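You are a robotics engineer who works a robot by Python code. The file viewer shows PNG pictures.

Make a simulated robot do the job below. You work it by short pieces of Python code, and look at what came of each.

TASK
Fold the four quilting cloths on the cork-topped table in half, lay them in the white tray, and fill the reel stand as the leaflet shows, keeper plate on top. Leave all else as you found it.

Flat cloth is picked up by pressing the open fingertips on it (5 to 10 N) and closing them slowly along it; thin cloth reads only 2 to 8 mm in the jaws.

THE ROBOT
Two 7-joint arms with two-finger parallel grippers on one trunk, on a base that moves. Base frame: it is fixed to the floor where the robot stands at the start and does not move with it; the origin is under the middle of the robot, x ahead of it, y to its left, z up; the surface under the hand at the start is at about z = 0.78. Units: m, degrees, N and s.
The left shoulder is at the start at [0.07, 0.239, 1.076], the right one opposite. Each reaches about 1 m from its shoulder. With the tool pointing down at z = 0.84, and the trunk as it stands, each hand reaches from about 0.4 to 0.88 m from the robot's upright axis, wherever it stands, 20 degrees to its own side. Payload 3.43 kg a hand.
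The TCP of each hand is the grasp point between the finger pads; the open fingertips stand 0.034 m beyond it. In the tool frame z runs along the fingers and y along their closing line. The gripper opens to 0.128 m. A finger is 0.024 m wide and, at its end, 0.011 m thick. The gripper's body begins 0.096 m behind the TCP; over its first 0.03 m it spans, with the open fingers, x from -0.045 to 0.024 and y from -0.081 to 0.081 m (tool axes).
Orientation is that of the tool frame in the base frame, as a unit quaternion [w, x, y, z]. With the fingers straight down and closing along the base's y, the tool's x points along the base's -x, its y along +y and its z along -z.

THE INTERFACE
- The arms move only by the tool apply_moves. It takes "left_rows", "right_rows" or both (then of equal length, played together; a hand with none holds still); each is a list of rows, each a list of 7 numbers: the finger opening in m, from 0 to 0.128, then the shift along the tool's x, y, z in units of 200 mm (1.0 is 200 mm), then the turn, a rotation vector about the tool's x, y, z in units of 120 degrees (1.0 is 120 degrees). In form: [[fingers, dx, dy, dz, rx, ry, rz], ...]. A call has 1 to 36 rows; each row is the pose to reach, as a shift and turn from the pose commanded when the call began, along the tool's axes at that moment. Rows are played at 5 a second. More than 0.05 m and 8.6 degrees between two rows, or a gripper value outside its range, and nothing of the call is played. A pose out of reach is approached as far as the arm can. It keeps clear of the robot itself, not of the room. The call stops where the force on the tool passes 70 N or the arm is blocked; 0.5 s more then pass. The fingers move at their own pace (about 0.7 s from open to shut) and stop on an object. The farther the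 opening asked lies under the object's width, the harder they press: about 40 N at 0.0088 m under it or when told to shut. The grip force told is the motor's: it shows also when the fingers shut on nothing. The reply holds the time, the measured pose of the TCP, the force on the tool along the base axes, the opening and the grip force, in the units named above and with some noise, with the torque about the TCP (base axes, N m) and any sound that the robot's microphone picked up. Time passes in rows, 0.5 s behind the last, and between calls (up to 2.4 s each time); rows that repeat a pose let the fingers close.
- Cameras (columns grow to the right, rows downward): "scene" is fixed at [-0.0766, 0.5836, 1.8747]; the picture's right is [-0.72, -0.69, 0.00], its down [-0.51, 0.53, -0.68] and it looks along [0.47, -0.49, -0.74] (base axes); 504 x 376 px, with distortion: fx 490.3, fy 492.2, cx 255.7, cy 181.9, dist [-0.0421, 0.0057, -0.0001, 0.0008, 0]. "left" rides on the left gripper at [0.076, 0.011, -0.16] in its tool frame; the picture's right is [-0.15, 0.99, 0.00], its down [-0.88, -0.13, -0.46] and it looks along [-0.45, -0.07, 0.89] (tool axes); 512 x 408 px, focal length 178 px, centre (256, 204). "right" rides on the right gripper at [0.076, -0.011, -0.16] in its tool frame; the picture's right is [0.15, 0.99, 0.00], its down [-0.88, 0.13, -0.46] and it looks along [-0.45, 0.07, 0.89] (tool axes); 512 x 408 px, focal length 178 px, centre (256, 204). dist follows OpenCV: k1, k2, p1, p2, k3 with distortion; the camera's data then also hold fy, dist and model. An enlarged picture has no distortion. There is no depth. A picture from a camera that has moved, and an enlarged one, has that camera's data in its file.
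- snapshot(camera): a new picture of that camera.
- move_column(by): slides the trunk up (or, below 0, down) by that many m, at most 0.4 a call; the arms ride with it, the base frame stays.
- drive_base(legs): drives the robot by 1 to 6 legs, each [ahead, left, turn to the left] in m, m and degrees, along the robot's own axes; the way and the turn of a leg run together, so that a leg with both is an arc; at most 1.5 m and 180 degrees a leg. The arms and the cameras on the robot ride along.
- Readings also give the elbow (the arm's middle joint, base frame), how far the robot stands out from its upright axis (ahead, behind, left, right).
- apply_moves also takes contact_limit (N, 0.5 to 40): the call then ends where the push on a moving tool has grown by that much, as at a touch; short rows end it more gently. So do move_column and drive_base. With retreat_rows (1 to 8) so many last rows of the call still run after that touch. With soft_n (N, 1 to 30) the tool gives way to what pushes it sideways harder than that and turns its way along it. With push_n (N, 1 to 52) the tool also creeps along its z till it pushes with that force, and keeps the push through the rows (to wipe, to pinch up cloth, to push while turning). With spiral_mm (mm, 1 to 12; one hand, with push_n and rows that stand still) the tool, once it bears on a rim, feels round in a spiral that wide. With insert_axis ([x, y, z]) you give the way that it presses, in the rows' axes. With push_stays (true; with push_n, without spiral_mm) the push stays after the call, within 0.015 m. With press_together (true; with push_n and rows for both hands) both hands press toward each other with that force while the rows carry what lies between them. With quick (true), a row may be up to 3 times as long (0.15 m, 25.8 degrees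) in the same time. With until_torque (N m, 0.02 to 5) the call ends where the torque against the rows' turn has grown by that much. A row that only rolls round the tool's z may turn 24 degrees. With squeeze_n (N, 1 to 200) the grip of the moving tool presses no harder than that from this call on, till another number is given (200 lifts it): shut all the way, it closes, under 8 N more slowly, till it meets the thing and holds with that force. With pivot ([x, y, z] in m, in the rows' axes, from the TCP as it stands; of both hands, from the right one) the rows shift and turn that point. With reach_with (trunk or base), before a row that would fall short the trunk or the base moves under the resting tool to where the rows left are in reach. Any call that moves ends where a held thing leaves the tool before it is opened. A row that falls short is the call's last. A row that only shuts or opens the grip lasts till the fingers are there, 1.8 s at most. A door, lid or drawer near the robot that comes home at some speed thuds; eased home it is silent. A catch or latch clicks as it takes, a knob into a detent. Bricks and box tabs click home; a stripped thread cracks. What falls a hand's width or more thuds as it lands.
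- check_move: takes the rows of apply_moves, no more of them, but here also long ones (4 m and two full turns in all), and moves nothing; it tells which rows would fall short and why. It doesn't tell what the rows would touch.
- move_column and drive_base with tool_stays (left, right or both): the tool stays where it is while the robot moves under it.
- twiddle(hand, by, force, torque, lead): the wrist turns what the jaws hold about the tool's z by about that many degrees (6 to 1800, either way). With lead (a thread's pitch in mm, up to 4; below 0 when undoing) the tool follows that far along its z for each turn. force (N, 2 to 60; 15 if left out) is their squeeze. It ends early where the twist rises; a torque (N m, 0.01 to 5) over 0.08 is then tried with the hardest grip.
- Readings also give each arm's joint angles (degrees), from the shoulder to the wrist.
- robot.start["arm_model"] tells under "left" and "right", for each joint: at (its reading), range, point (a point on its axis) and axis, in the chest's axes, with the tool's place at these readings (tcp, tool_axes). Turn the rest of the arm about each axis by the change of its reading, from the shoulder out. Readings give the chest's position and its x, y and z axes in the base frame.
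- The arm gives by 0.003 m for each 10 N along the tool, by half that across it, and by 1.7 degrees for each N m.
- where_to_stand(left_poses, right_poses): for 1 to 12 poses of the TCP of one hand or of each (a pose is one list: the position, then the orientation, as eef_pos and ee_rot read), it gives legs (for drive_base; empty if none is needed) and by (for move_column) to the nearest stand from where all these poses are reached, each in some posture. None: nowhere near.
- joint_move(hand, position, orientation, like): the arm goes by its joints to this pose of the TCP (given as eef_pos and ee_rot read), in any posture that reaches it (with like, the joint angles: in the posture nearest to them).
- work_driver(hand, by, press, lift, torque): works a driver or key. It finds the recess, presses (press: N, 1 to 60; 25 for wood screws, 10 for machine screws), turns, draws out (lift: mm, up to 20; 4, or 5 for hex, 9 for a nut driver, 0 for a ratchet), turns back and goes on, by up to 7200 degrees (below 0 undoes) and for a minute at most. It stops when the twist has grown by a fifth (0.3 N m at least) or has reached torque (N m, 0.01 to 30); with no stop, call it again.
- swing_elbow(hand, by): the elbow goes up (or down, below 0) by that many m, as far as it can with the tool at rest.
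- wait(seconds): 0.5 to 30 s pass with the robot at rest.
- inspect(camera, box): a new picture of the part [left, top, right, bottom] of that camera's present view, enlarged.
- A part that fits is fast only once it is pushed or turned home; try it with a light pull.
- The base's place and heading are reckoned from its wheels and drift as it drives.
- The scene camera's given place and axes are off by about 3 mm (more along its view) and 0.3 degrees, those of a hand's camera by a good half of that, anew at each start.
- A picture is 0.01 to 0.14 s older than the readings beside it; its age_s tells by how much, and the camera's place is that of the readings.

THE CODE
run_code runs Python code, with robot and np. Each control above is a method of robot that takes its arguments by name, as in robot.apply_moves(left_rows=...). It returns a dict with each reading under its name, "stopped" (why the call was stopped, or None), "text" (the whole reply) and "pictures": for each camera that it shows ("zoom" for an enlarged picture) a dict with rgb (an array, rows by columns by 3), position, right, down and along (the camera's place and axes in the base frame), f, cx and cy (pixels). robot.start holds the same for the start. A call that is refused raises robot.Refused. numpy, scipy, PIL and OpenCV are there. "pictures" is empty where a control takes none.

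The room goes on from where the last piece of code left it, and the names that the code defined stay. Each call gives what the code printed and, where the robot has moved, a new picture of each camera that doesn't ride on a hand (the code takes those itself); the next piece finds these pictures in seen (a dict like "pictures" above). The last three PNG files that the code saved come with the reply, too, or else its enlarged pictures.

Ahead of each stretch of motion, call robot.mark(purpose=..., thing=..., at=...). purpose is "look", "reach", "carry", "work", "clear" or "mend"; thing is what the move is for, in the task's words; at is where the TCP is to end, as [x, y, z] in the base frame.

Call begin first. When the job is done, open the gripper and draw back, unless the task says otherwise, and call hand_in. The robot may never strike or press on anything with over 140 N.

Request:
begin()

```text
The code runs in /workdir/runs/start0.
clock: 0.0
left_eef_pos: [0.6942, 0.2026, 0.9941]
left_ee_rot: [0.0, 0.0, 1.0, 0.0]
left_wrist_force: [0.0, 0.0, 0.0]
left_torque: [0.0, 0.0, 0.0]
left_gripper_width: 0.1279
left_gripper_force: 0.0
left_joint angles: [90.2, 27.5, -64.0, 77.6, 84.0, -115.3, 48.7]
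left_elbow: [0.463, 0.411, 1.092]
right_eef_pos: [0.4479, -0.2684, 0.9809]
right_ee_rot: [0.0, 0.0, 1.0, 0.0]
right_wrist_force: [0.0, 0.0, 0.0]
right_torque: [0.0, 0.0, 0.0]
right_gripper_width: 0.1279
right_gripper_force: 0.0
right_joint angles: [84.7, 51.5, -56.0, 128.4, -73.3, 115.2, -100.4]
right_elbow: [0.358, -0.558, 1.067]
trunk travel left (down, up): [-0.556, 0.384]
robot x, y, heading: [0.0007, 0.0034, -0.1]
stands out: [0.75, 0.3, 0.5, 0.64]
chest position: [0.0047, -0.0006, 1.0753]
chest axes: [[1.0, 0.0, -0.0043], [0.0, 1.0, 0.0005], [0.0043, -0.0005, 1.0]]
at 0 s; pictures: scene
```

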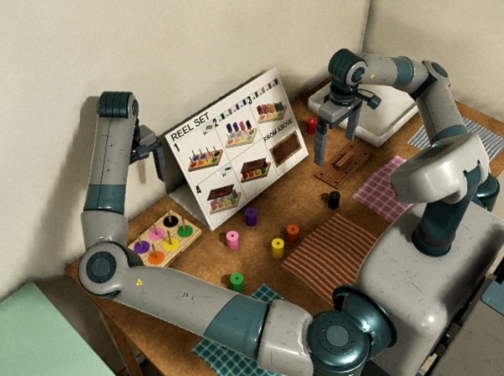

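```python
import numpy as np, cv2
from PIL import Image
print(robot.start.keys())
print(robot.start['arm_model'])
def save(p,name,scale=1):
    im=Image.fromarray(np.asarray(p['rgb']).astype(np.uint8))
    if scale!=1: im=im.resize((int(im.width*scale),int(im.height*scale)),Image.LANCZOS)
    im.save(name)
sc0=robot.start['pictures']['scene']
print({k:v for k,v in sc0.items() if k!='rgb'})
r=robot.inspect(camera='scene',box=[155,60,315,235])
z=r['pictures']['zoom']; print(z['rgb'].shape,{k:v for k,v in z.items() if k!='rgb'})
save(z,'leaf.png',2)
L0=robot.snapshot(camera='left')['pictures']['left']; save(L0,'l.png',2)
R0=robot.snapshot(camera='right')['pictures']['right']; save(R0,'r.png',2)
```

```text
dict_keys(['stopped', 'text', 'clock', 'left_eef_pos', 'left_ee_rot', 'left_wrist_force', 'left_torque', 'left_gripper_width', 'left_gripper_force', 'left_joint angles', 'left_elbow', 'right_eef_pos', 'right_ee_rot', 'right_wrist_force', 'right_torque', 'right_gripper_width', 'right_gripper_force', 'right_joint angles', 'right_elbow', 'trunk travel left (down, up)', 'robot x, y, heading', 'stands out', 'chest position', 'chest axes', 'pictures', 'arm_model'])
{'left': {'at': [90.22, 27.51, -64.01, 77.56, 84.01, -115.35, 48.71], 'range': [[-66.0, 170.0], [-23.0, 147.0], [-147.0, 147.0], [2.0, 144.0], [-164.0, 164.0], [-115.0, 115.0], [-172.0, 172.0]], 'point': [[0.0653, 0.1638, 0.0006], [0.0653, 0.24, 0.0005], [0.1793, 0.2994, 0.0014], [0.4587, 0.4119, 0.018], [0.548, 0.3591, 0.0617], [0.6837, 0.2037, 0.1609], [0.6841, 0.2037, 0.1059]], 'axis': [[0.0, -1.0, 0.0005], [-0.0082, 0.0005, 1.0], [-0.8869, -0.4619, -0.0071], [0.2098, -0.3891, -0.897], [-0.5929, 0.6789, -0.4331], [-0.7513, -0.6599, -0.0058], [-0.0081, 0.0004, 1.0]], 'slides': [False, False, False, False, False, False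, False], 'tcp': [0.6856, 0.2036, -0.0751], 'tool_axes': [[-1.0, 0.0, -0.0081], [0.0, 1.0, -0.0004], [0.0081, -0.0004, -1.0]]}, 'right': {'at': [84.74, 51.51, -55.98, 128.42, -73.31, 115.16, -100.42], 'range': [[-66.0, 170.0], [-23.0, 147.0], [-147.0, 147.0], [2.0, 144.0], [-164.0, 164.0], [-115.0, 115.0], [-172.0, 172.0]], 'point': [[0.0653, -0.1627, 0.0007], [0.0653, -0.2389, 0.0008], [0.145, -0.3395, -0.0062], [0.3536, -0.5574, -0.006], [0.4007, -0.471, 0.0486], [0.4372, -0.2671, 0.146], [0.4377, -0.2672, 0.091]], 'axis': [[0.0, -1.0, 0.0005], [-0.0874, -0.0005, -0.9962], [0.6199, -0.7828, -0.054], [-0.3639, -0.3478, 0.8641], [0.1594, 0.8908, 0.4256], [-0.9836, 0.1804, -0.0092], [0.0091, -0.001, -1.0]], 'slides': [False, False, False, False, False, False, False], 'tcp': [0.4394, -0.2674, -0.09], 'tool_axes': [[-1.0, -0.0006, -0.0091], [-0.0006, 1.0, -0.0011], [0.0091, -0.001, -1.0]]}}
{'position': array([-0.0766,  0.5836,  1.8747]), 'right': array([-0.7205, -0.6935,  0.    ]), 'down': array([-0.5107,  0.5306, -0.6765]), 'along': array([ 0.4691, -0.4874, -0.7364]), 'f': 490.3, 'cx': 255.7, 'cy': 181.9, 'fy': 492.2, 'dist': array([-0.0421,  0.0057, -0.0001,  0.0008,  0.    ]), 'model': 'radial', 'age_s': 0.069}
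(376, 504, 3) {'position': array([-0.0766,  0.5836,  1.8747]), 'right': array([-0.7205, -0.6935,  0.    ]), 'down': array([-0.5107,  0.5306, -0.6765]), 'along': array([ 0.4691, -0.4874, -0.7364]), 'f': 1054.6, 'cx': 296.9, 'cy': 262.2, 'age_s': 0.069}
at 0 s; pictures: leaf.png, l.png, r.png
```

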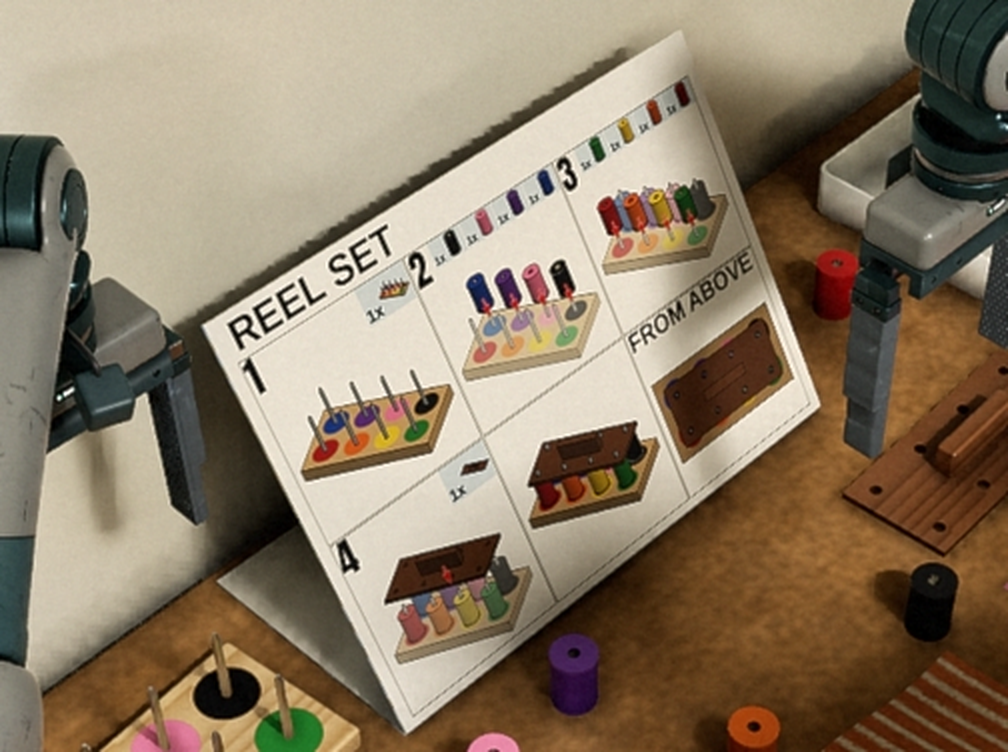

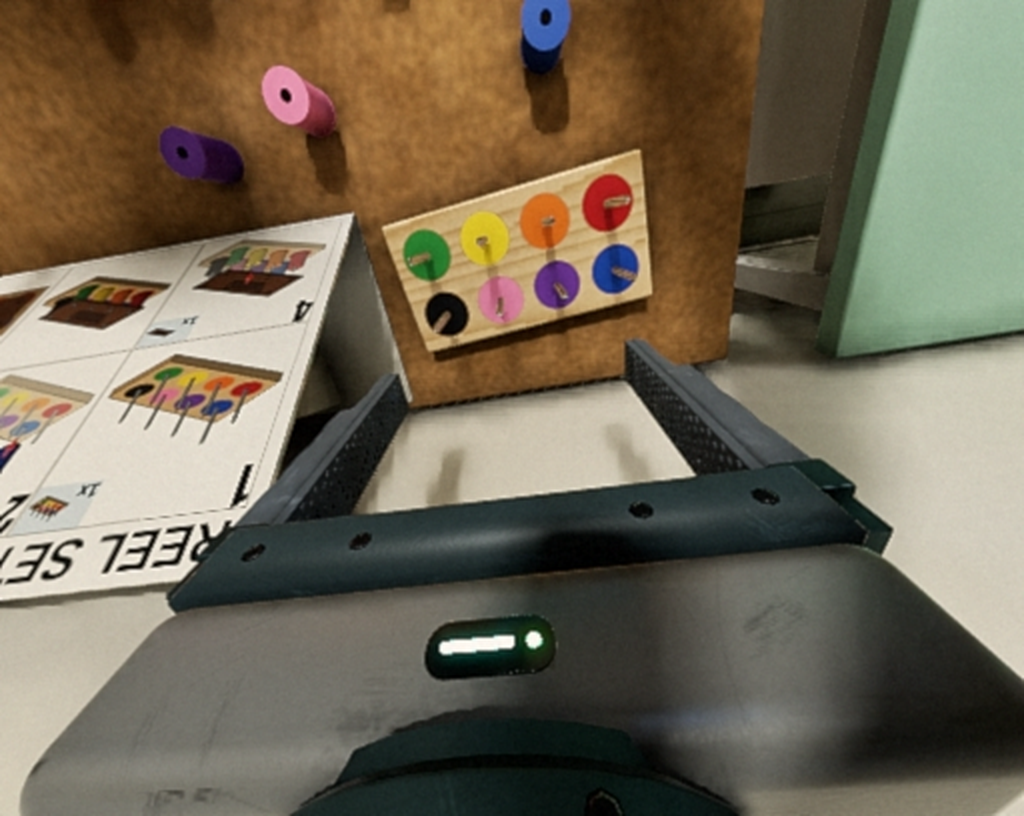

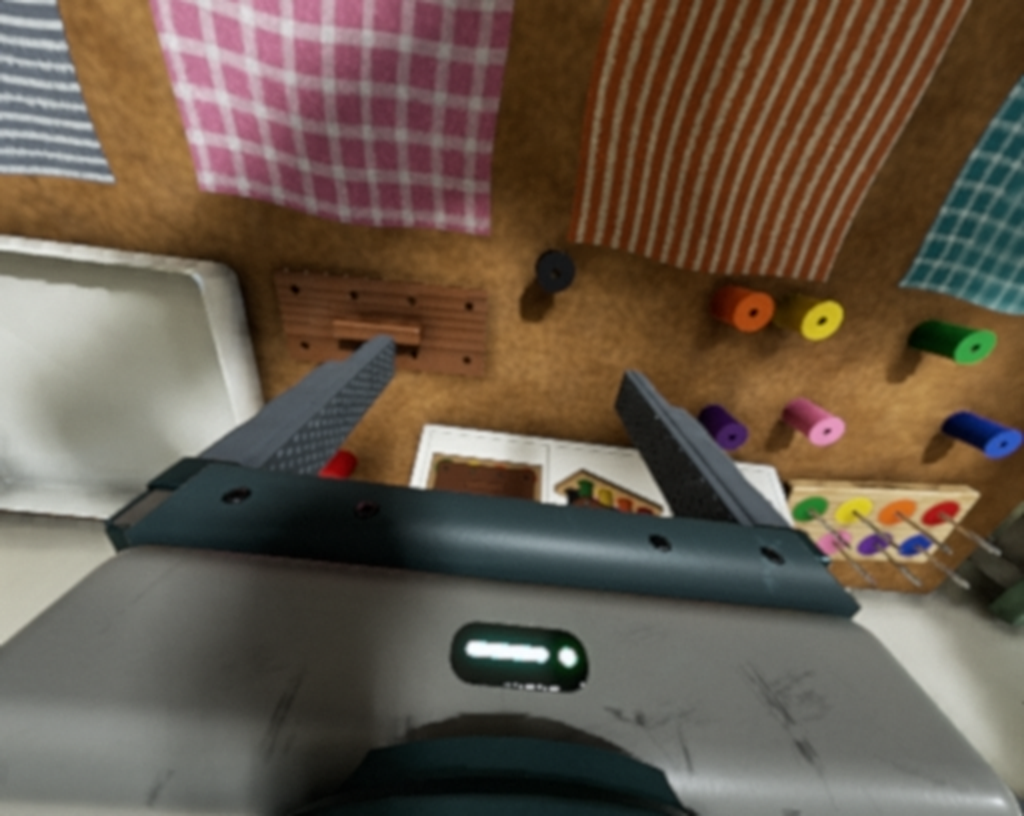

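```python
def zoom(cam,box,name=None,scale=2):
    z=robot.inspect(camera=cam,box=[int(b) for b in box])['pictures']['zoom']
    if name: save(z,name,scale)
    return z
zoom('scene',[160,100,260,175],'a.png')
zoom('scene',[220,65,310,160],'b.png')
zoom('scene',[180,140,290,232],'c.png')
```

```text
at 0 s; pictures: a.png, b.png, c.png
```

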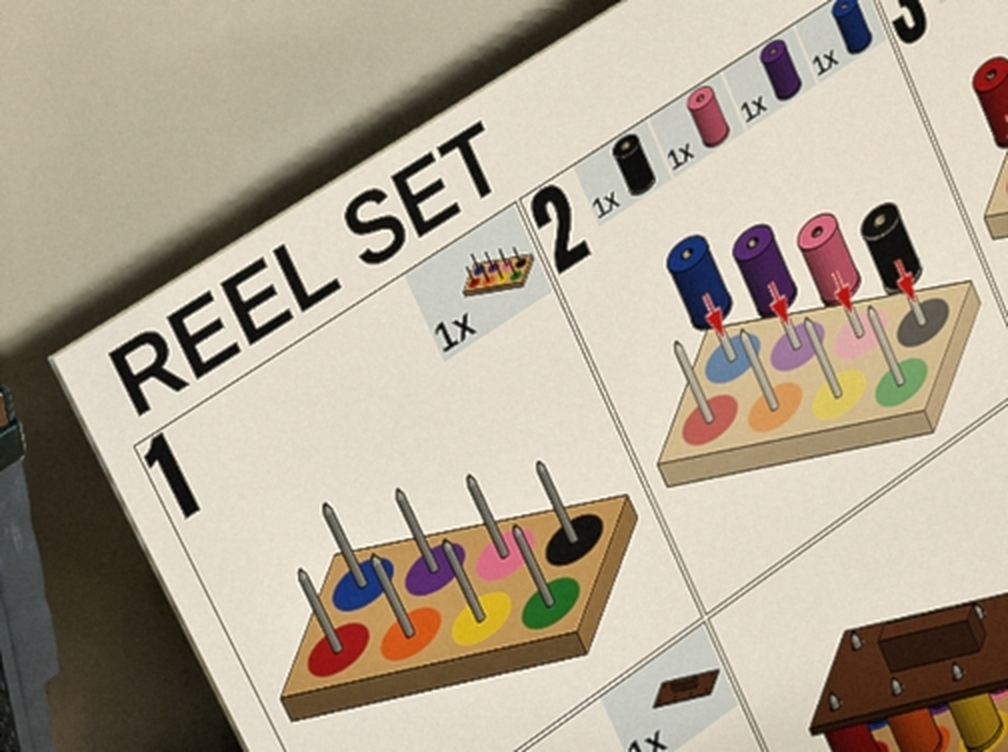

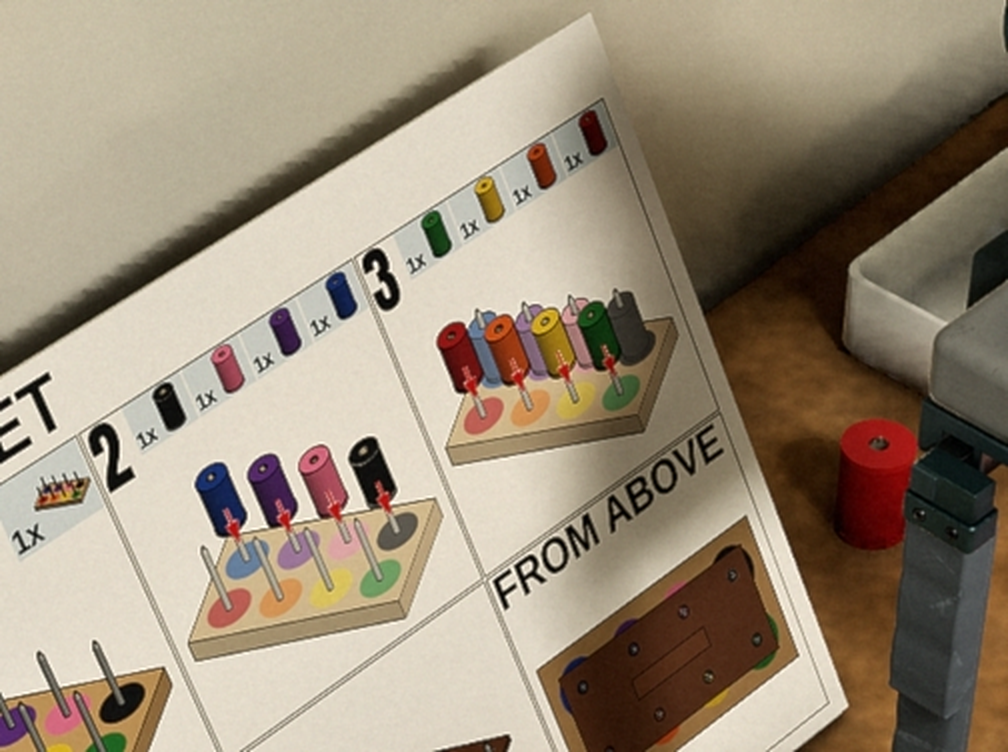

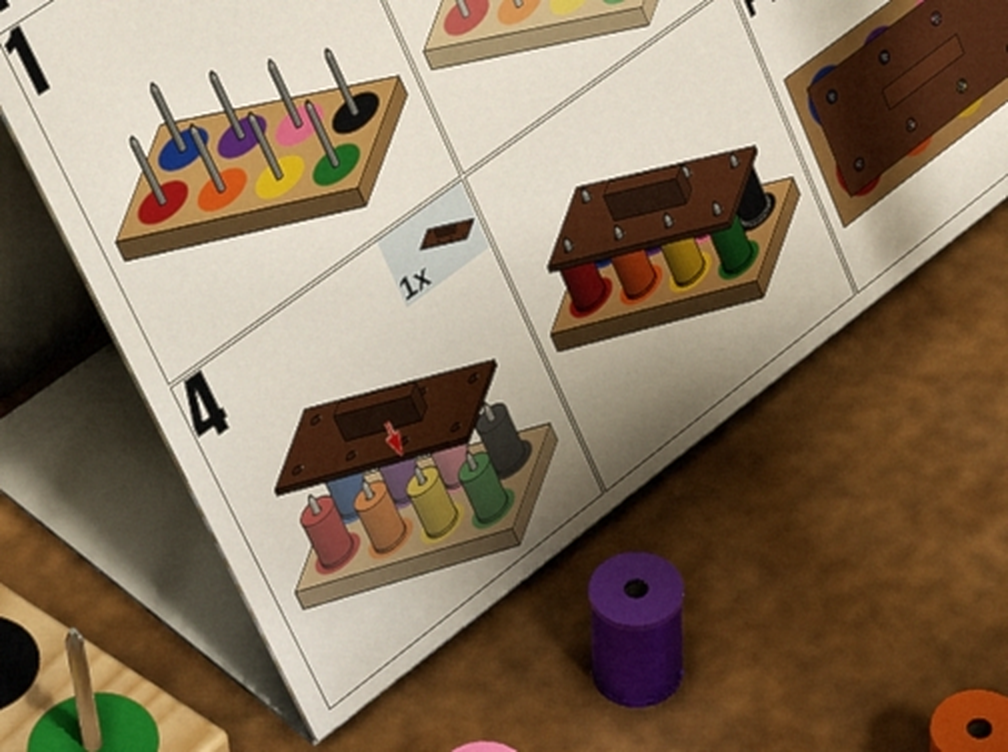

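```python
zoom('scene',[290,60,504,240],'a.png')
zoom('scene',[170,190,400,376],'b.png')
zoom('scene',[60,170,290,340],'c.png')
```

```text
at 0 s; pictures: a.png, b.png, c.png
```

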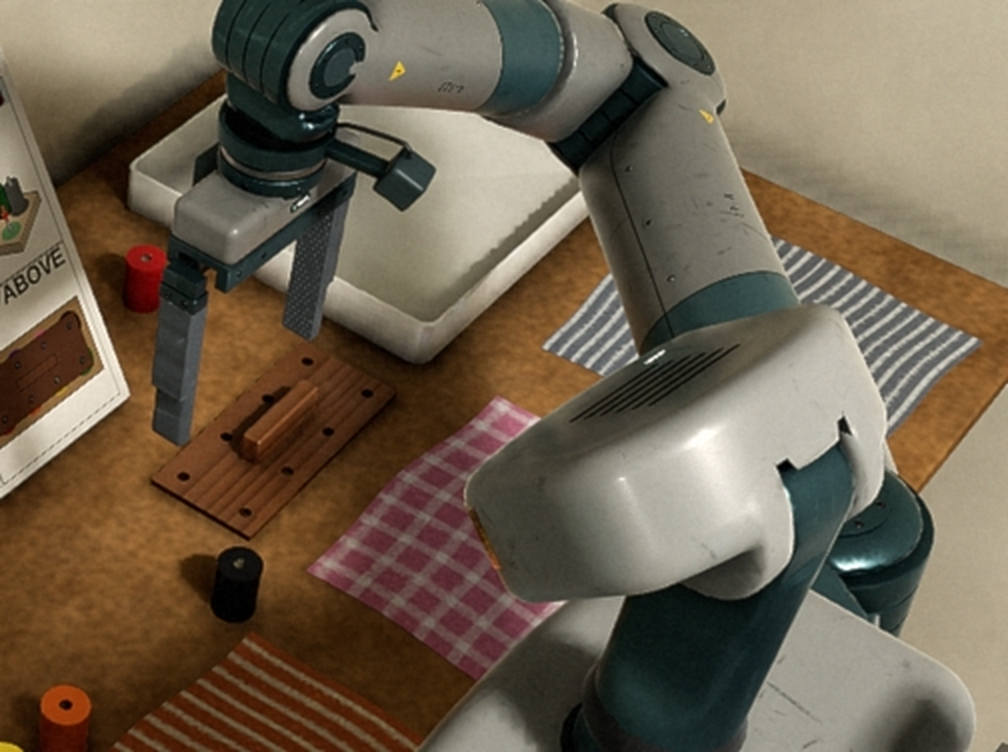

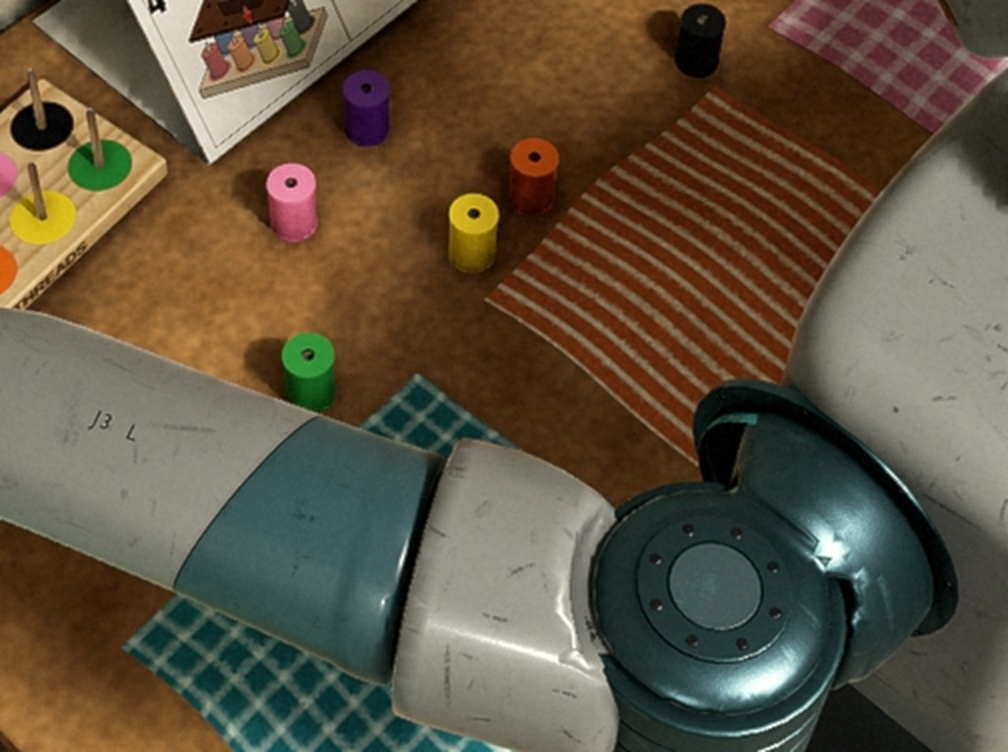

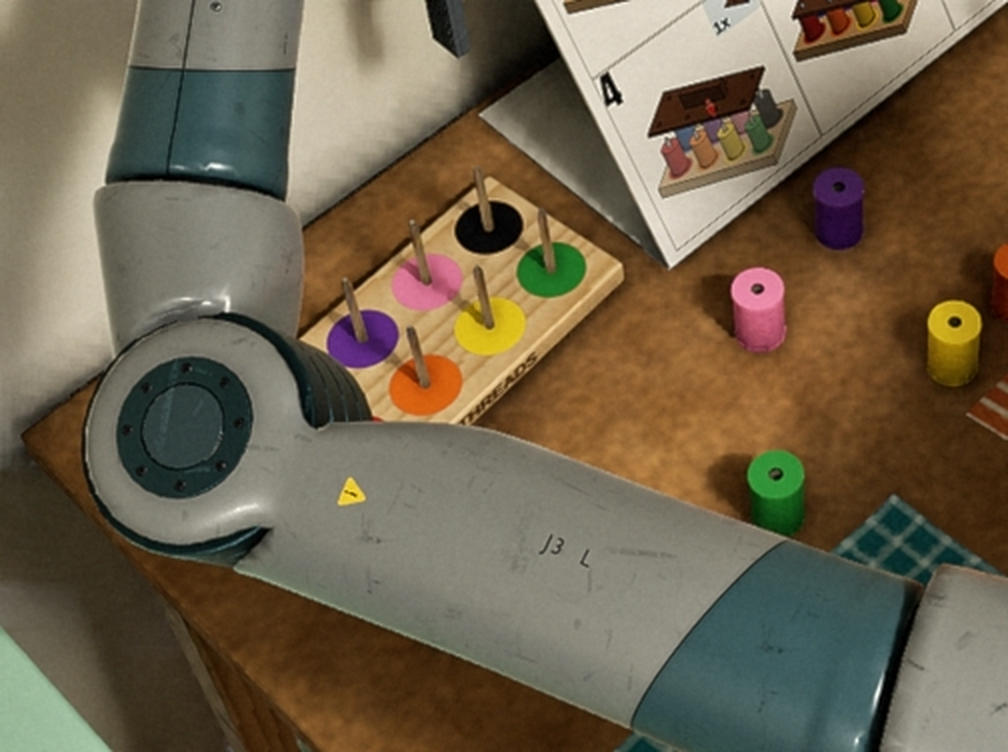

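```python
from scipy.spatial.transform import Rotation as Rot
def camR(p): return np.array([p['right'],p['down'],p['along']],float)
def proj(p,X):
    X=np.asarray(X,float); c=(X-np.asarray(p['position']))@camR(p).T
    x=c[...,0]/c[...,2]; y=c[...,1]/c[...,2]
    if 'dist' in p:
        k1,k2,p1,p2,k3=p['dist']; r2=x*x+y*y; s=1+k1*r2+k2*r2**2+k3*r2**3
        x,y=x*s+2*p1*x*y+p2*(r2+2*x*x), y*s+p1*(r2+2*y*y)+2*p2*x*y
    u=p['f']*x+p['cx']; v=p.get('fy',p['f'])*y+p['cy']
    u=np.where(c[...,2]>0.01,u,-1e4)
    return np.stack([u,v],-1)
def ray(p,uv):
    x=(uv[0]-p['cx'])/p['f']; y=(uv[1]-p['cy'])/p.get('fy',p['f'])
    if 'dist' in p:
        x,y=cv2.undistortPoints(np.array([[[x,y]]]),np.eye(3),np.array(p['dist'],float))[0,0]
    d=np.array([x,y,1.])@camR(p); return np.asarray(p['position'],float),d/np.linalg.norm(d)
def bp(p,uv,z):
    o,d=ray(p,uv); return o+d*(z-o[2])/d[2]
def tri(obs):
    A=np.zeros((3,3));b=np.zeros(3)
    rs=[ray(p,uv) for p,uv in obs]
    for o,d in rs:
        M=np.eye(3)-np.outer(d,d);A+=M;b+=M@o
    X=np.linalg.solve(A,b)
    return X,[round(float(np.linalg.norm(np.cross(X-o,d))),4) for o,d in rs]
def ortho(p,z,xr,yr,res=0.001,grid=0.05):
    xs=np.arange(xr[1],xr[0],-res); ys=np.arange(yr[1],yr[0],-res)
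    Y,X=np.meshgrid(ys,xs); uv=proj(p,np.stack([X,Y,np.full_like(X,z)],-1)).astype(np.float32)
    im=cv2.remap(np.asarray(p['rgb']).astype(np.uint8),uv[...,0],uv[...,1],cv2.INTER_CUBIC)
    if grid:
        ov=im.copy()
        for g in np.arange(np.ceil(xr[0]/grid)*grid,xr[1],grid):
            v=int(round((xr[1]-g)/res)); cv2.line(ov,(0,v),(im.shape[1],v),(0,255,255),1)
        for g in np.arange(np.ceil(yr[0]/grid)*grid,yr[1],grid):
            u=int(round((yr[1]-g)/res)); cv2.line(ov,(u,0),(u,im.shape[0]),(0,255,255),1)
        im=cv2.addWeighted(im,0.7,ov,0.3,0)
        for g in np.arange(np.ceil(xr[0]/grid)*grid,xr[1],grid):
            v=int(round((xr[1]-g)/res)); cv2.putText(im,'%.2f'%g,(0,v-2),0,0.4,(255,255,0),1)
        for g in np.arange(np.ceil(yr[0]/grid)*grid,yr[1],grid):
            u=int(round((yr[1]-g)/res)); cv2.putText(im,'%.2f'%g,(u+1,12),0,0.35,(255,255,0),1)
    return im
def wr(im,name): Image.fromarray(im).save(name)
wr(ortho(sc0,0.78,(0.05,0.85),(-0.95,0.55),0.00125),'a.png')
wr(ortho(R0,0.78,(0.05,0.85),(-0.95,0.55),0.00125),'b.png')
wr(ortho(L0,0.78,(0.05,0.85),(-0.95,0.55),0.00125),'c.png')
print({k:v for k,v in R0.items() if k!='rgb'})
print({k:v for k,v in L0.items() if k!='rgb'})
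```

```text
{'position': array([ 0.3721, -0.2795,  1.1403]), 'right': array([-1.468e-01,  9.891e-01, -4.000e-04]), 'down': array([0.8799, 0.1307, 0.4566]), 'along': array([ 0.4518,  0.0667, -0.8896]), 'f': 178.2, 'cx': 256.0, 'cy': 204.0, 'age_s': 0.037}
{'position': array([0.6182, 0.2142, 1.1533]), 'right': array([1.466e-01, 9.892e-01, 6.000e-04]), 'down': array([ 0.8805, -0.1307,  0.4557]), 'along': array([ 0.4509, -0.0663, -0.8901]), 'f': 178.2, 'cx': 256.0, 'cy': 204.0, 'age_s': 0.045}
at 0 s; pictures: a.png, b.png, c.png
```

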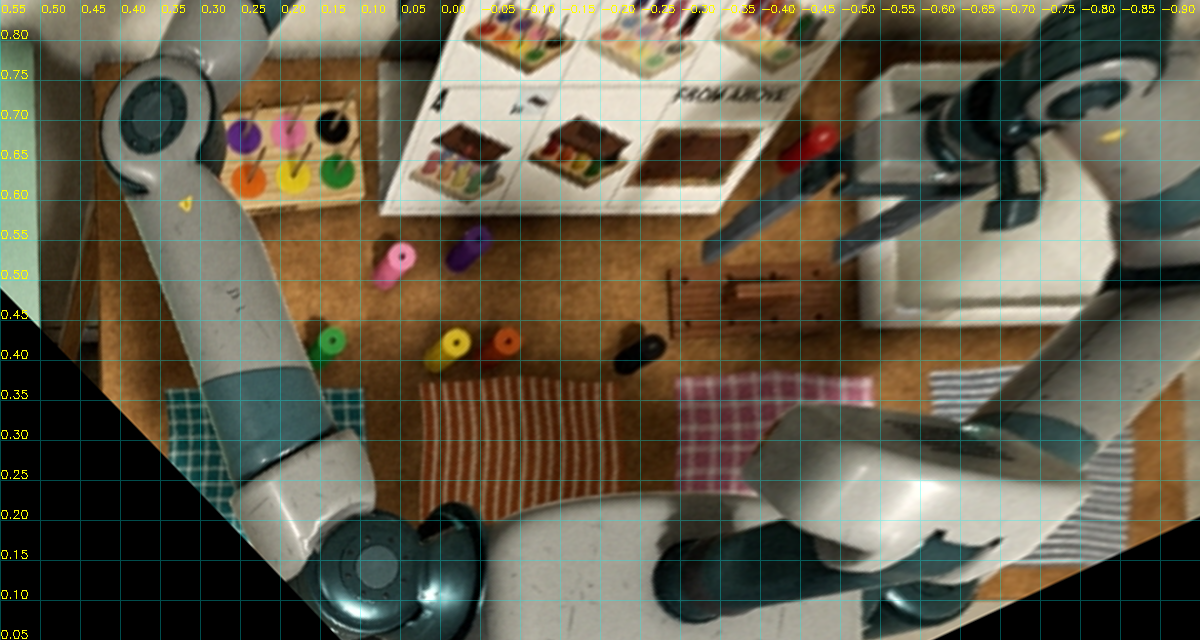

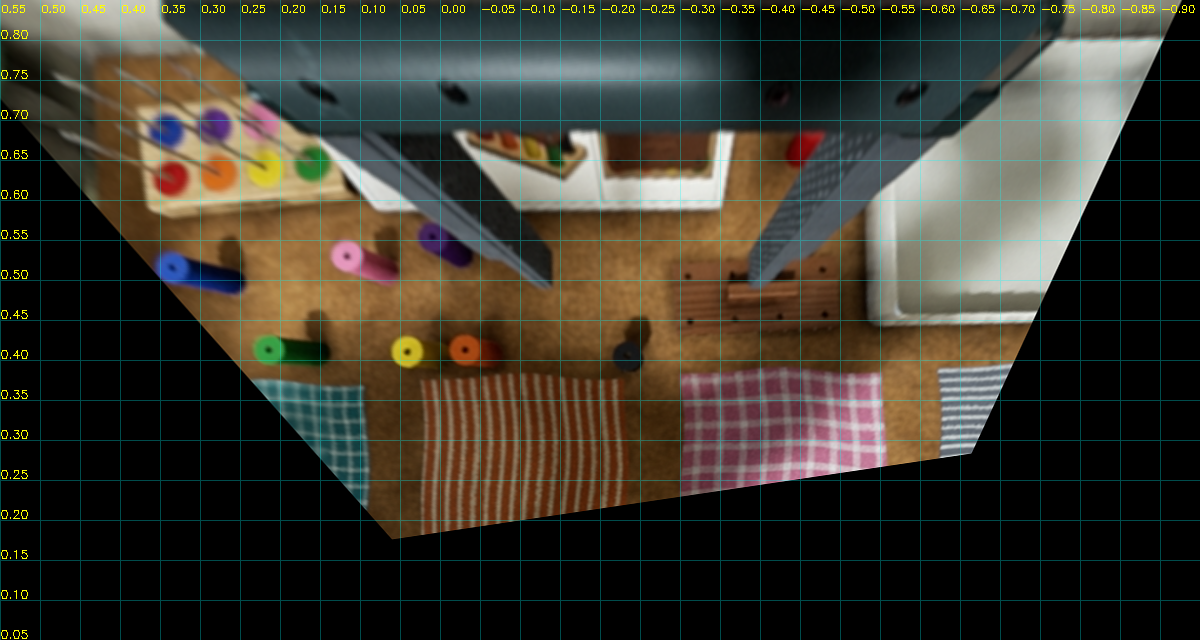

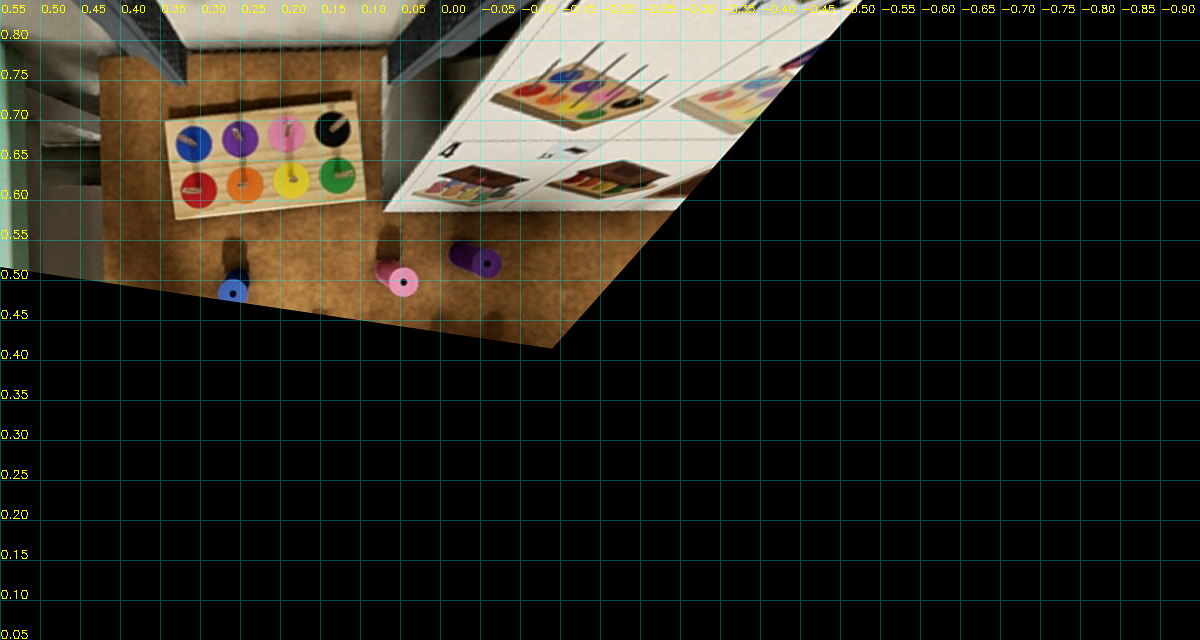

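```python
sc=robot.snapshot(camera='scene')['pictures']['scene']; save(sc,'a.png',2.4)
for uv in [(370,0),(366,25),(361,45)]:
    o,d=ray(sc,uv)
    for xw in (0.79,0.81): print(uv,xw,(o+d*(xw-o[0])/d[0]).round(3))
zoom('scene',[380,150,504,376],'b.png')
zoom('scene',[0,230,200,376],'c.png')
```

```text
(370, 0) 0.79 [ 0.79  -0.915  1.018]
(370, 0) 0.81 [ 0.81  -0.95   0.998]
(366, 25) 0.79 [ 0.79  -0.918  0.917]
(366, 25) 0.81 [ 0.81  -0.953  0.895]
(361, 45) 0.79 [ 0.79  -0.907  0.835]
(361, 45) 0.81 [ 0.81  -0.942  0.811]
at 0 s; pictures: a.png, b.png, c.png
```

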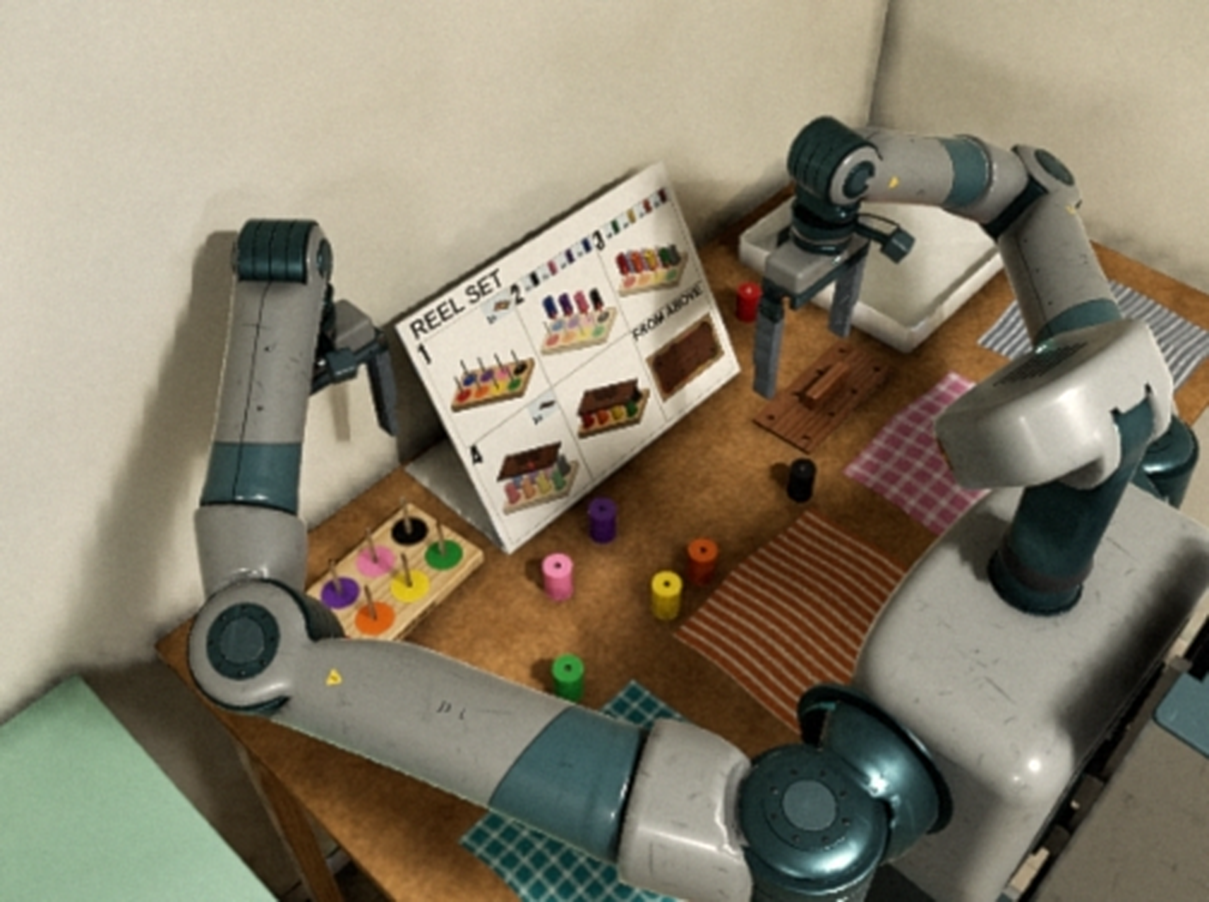

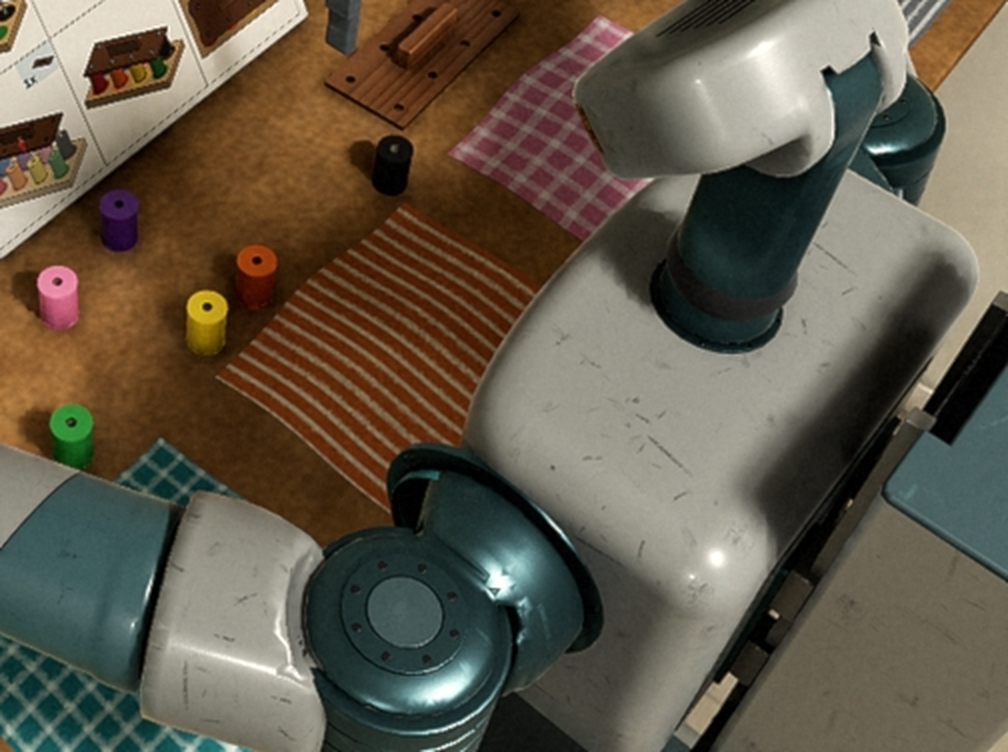

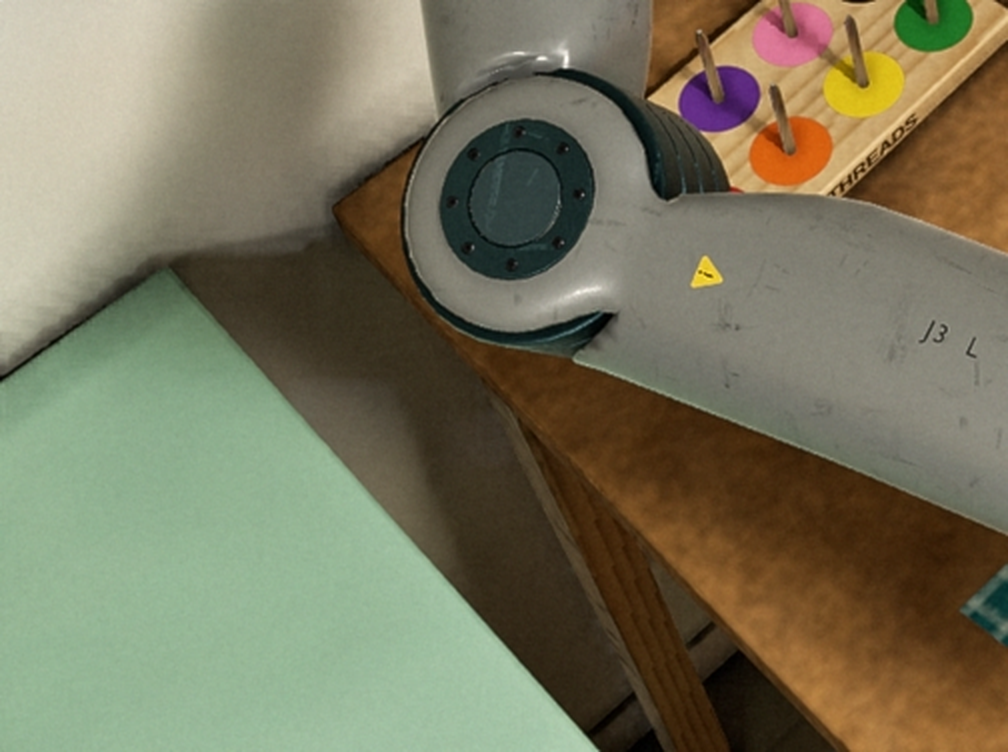

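```python
zT=zoom('scene',[295,60,435,160],'a.png')
zR=zoom('right',[0,80,260,280],'b.png')
zR2=zoom('right',[256,100,512,300],'c.png')
```

```text
at 0 s; pictures: a.png, b.png, c.png
```

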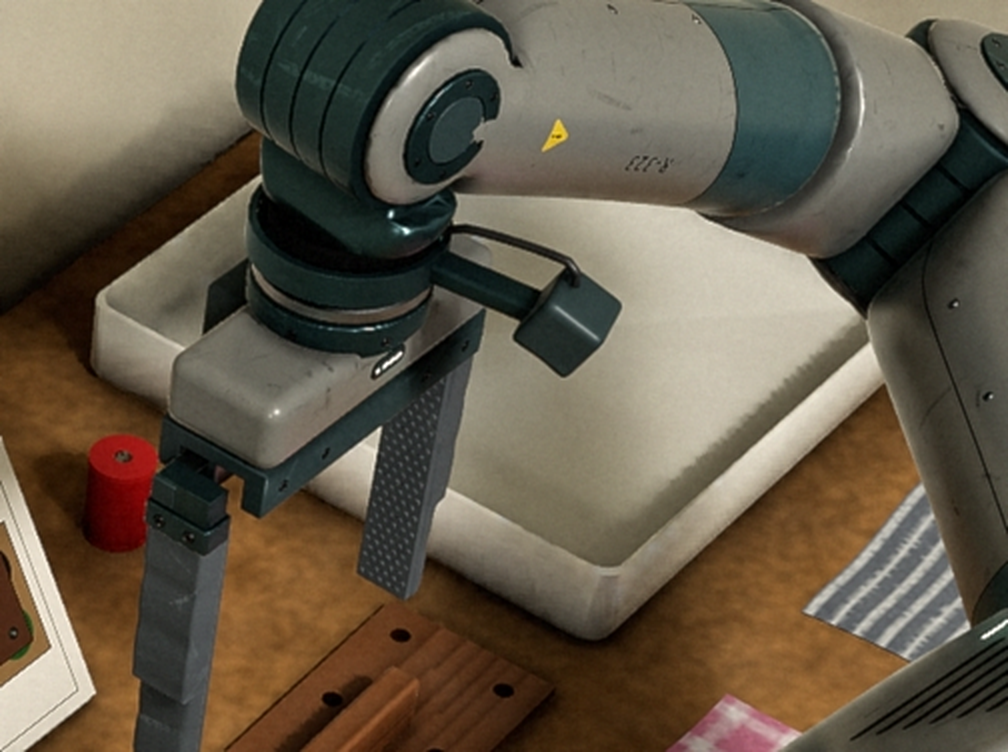

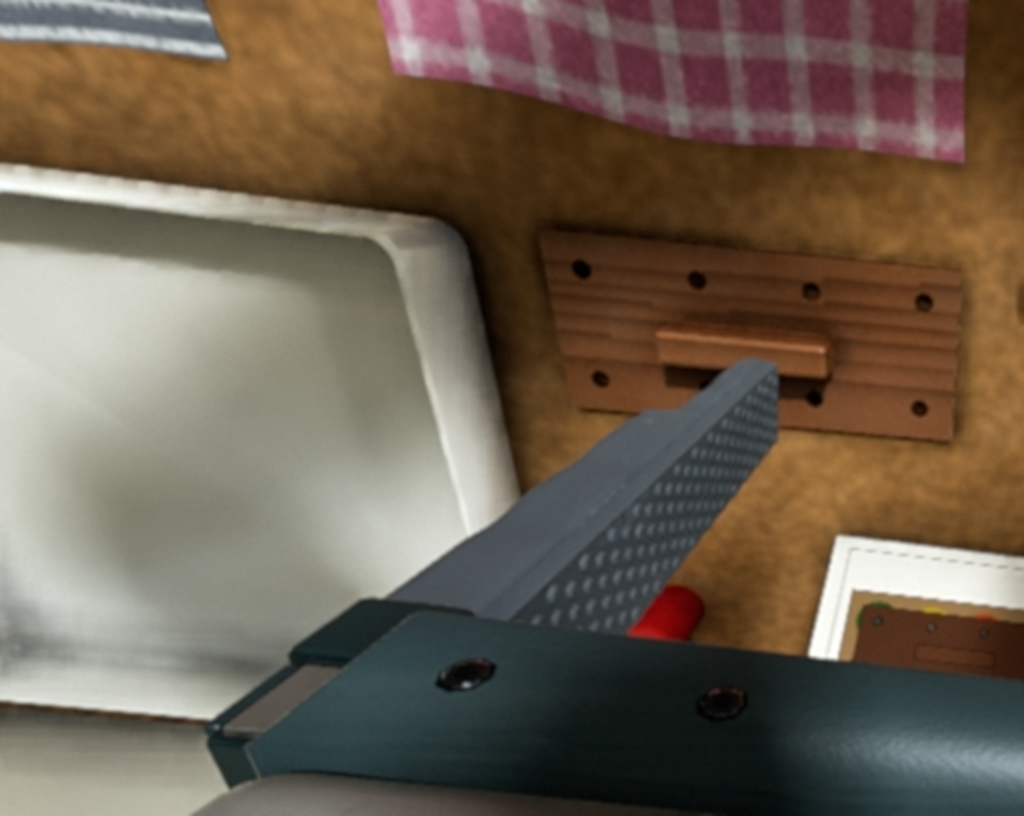

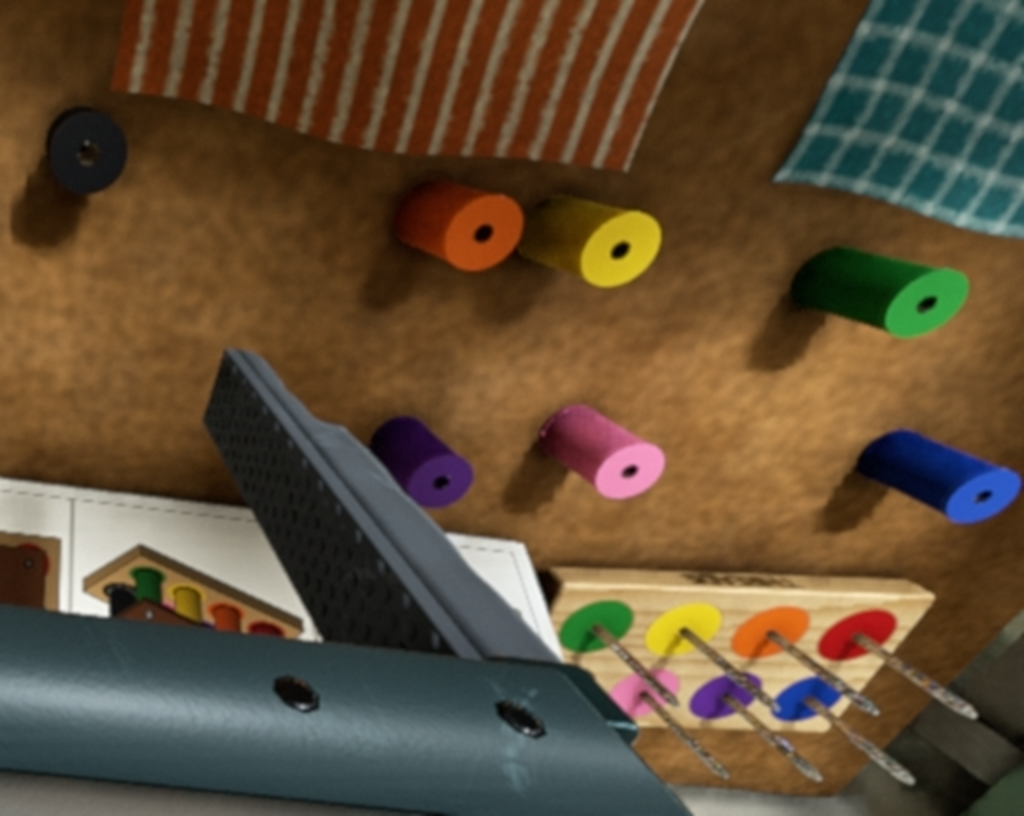

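```python
h=lambda u,v:((u+0.5)/2-0.5,(v+0.5)/2-0.5)
print('striped corner',tri([(zT,h(805,611)),(zR,h(228,59))]))
print('pink corner',tri([(zT,h(727,695)),(zR,h(396,73))]))
print('plate hole',tri([(zT,h(504,690)),(zR,h(581,269))]))
print('plate hole',tri([(zT,h(400,635)),(zR,h(600,379))]))
print('tray bottom corner',bp(zT,h(597,639),0.78),bp(zT,h(95,372),0.78))
for z in (0.81,0.82,0.83): print('tray top',z,bp(zT,h(606,572),z).round(3),bp(zR,h(385,234),z).round(3),bp(zT,h(98,297),z).round(3),bp(zR,h(100,712),z).round(3))
zb=zoom('scene',[170,190,400,376]); zl=zoom('left',[60,0,340,190],'a.png')
for n,a,b in [('black',(703,19),(88,152)),('orange',(534,157),(484,233)),('yellow',(473,213),(620,250)),('green',(307,354),(927,303)),('purple',(366,88),(442,482)),('pink',(291,183),(630,471))]:
    print(n,tri([(zb,h(*a)),(zR2,h(*b))]))
print('orange cloth corners',tri([(zb,h(714,88)),(zR2,h(112,91))]),tri([(zb,h(486,299)),(zR2,h(627,171))]),'teal',tri([(zb,h(418,374)),(zR2,h(776,180))]))
print('red',bp(zT,h(123,457),0.83))
```

```text
striped corner (array([ 0.39148392, -0.63661441,  0.76012847]), [0.0024, 0.0024])
pink corner (array([ 0.38632255, -0.56297485,  0.75954947]), [0.002, 0.002])
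plate hole (array([ 0.4618001 , -0.49079145,  0.76118717]), [0.0006, 0.0006])
plate hole (array([ 0.51972031, -0.48838109,  0.76040688]), [0.0018, 0.0018])
tray bottom corner [ 0.44119932 -0.5297763   0.78      ] [ 0.72823086 -0.5185802   0.78      ]
tray top 0.81 [ 0.449 -0.539  0.81 ] [ 0.448 -0.547  0.81 ] [ 0.742 -0.534  0.81 ] [ 0.768 -0.795  0.81 ]
tray top 0.82 [ 0.444 -0.528  0.82 ] [ 0.446 -0.539  0.82 ] [ 0.734 -0.523  0.82 ] [ 0.756 -0.779  0.82 ]
tray top 0.83 [ 0.439 -0.518  0.83 ] [ 0.443 -0.531  0.83 ] [ 0.727 -0.513  0.83 ] [ 0.744 -0.764  0.83 ]
black (array([ 0.40102459, -0.23776359,  0.81657925]), [0.0008, 0.0008])
orange (array([ 0.40659472, -0.0589702 ,  0.82112684]), [0.0021, 0.0021])
yellow (array([0.40474135, 0.00352146, 0.82220168]), [0.002, 0.002])
green (array([0.40638922, 0.15332752, 0.82434229]), [0.002, 0.002])
purple (array([ 0.5293926 , -0.02380991,  0.82242644]), [0.0032, 0.0032])
pink (array([0.50850101, 0.06856304, 0.82302616]), [0.0033, 0.0033])
orange cloth corners (array([ 0.37641444, -0.22640347,  0.77024016]), [0.0016, 0.0016]) (array([0.37298084, 0.02480001, 0.77880907]), [0.0027, 0.0027]) teal (array([0.36620949, 0.09694837, 0.78006539]), [0.0027, 0.0027])
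red [ 0.64302566 -0.42999034  0.83      ]
at 0 s; pictures: a.png
```

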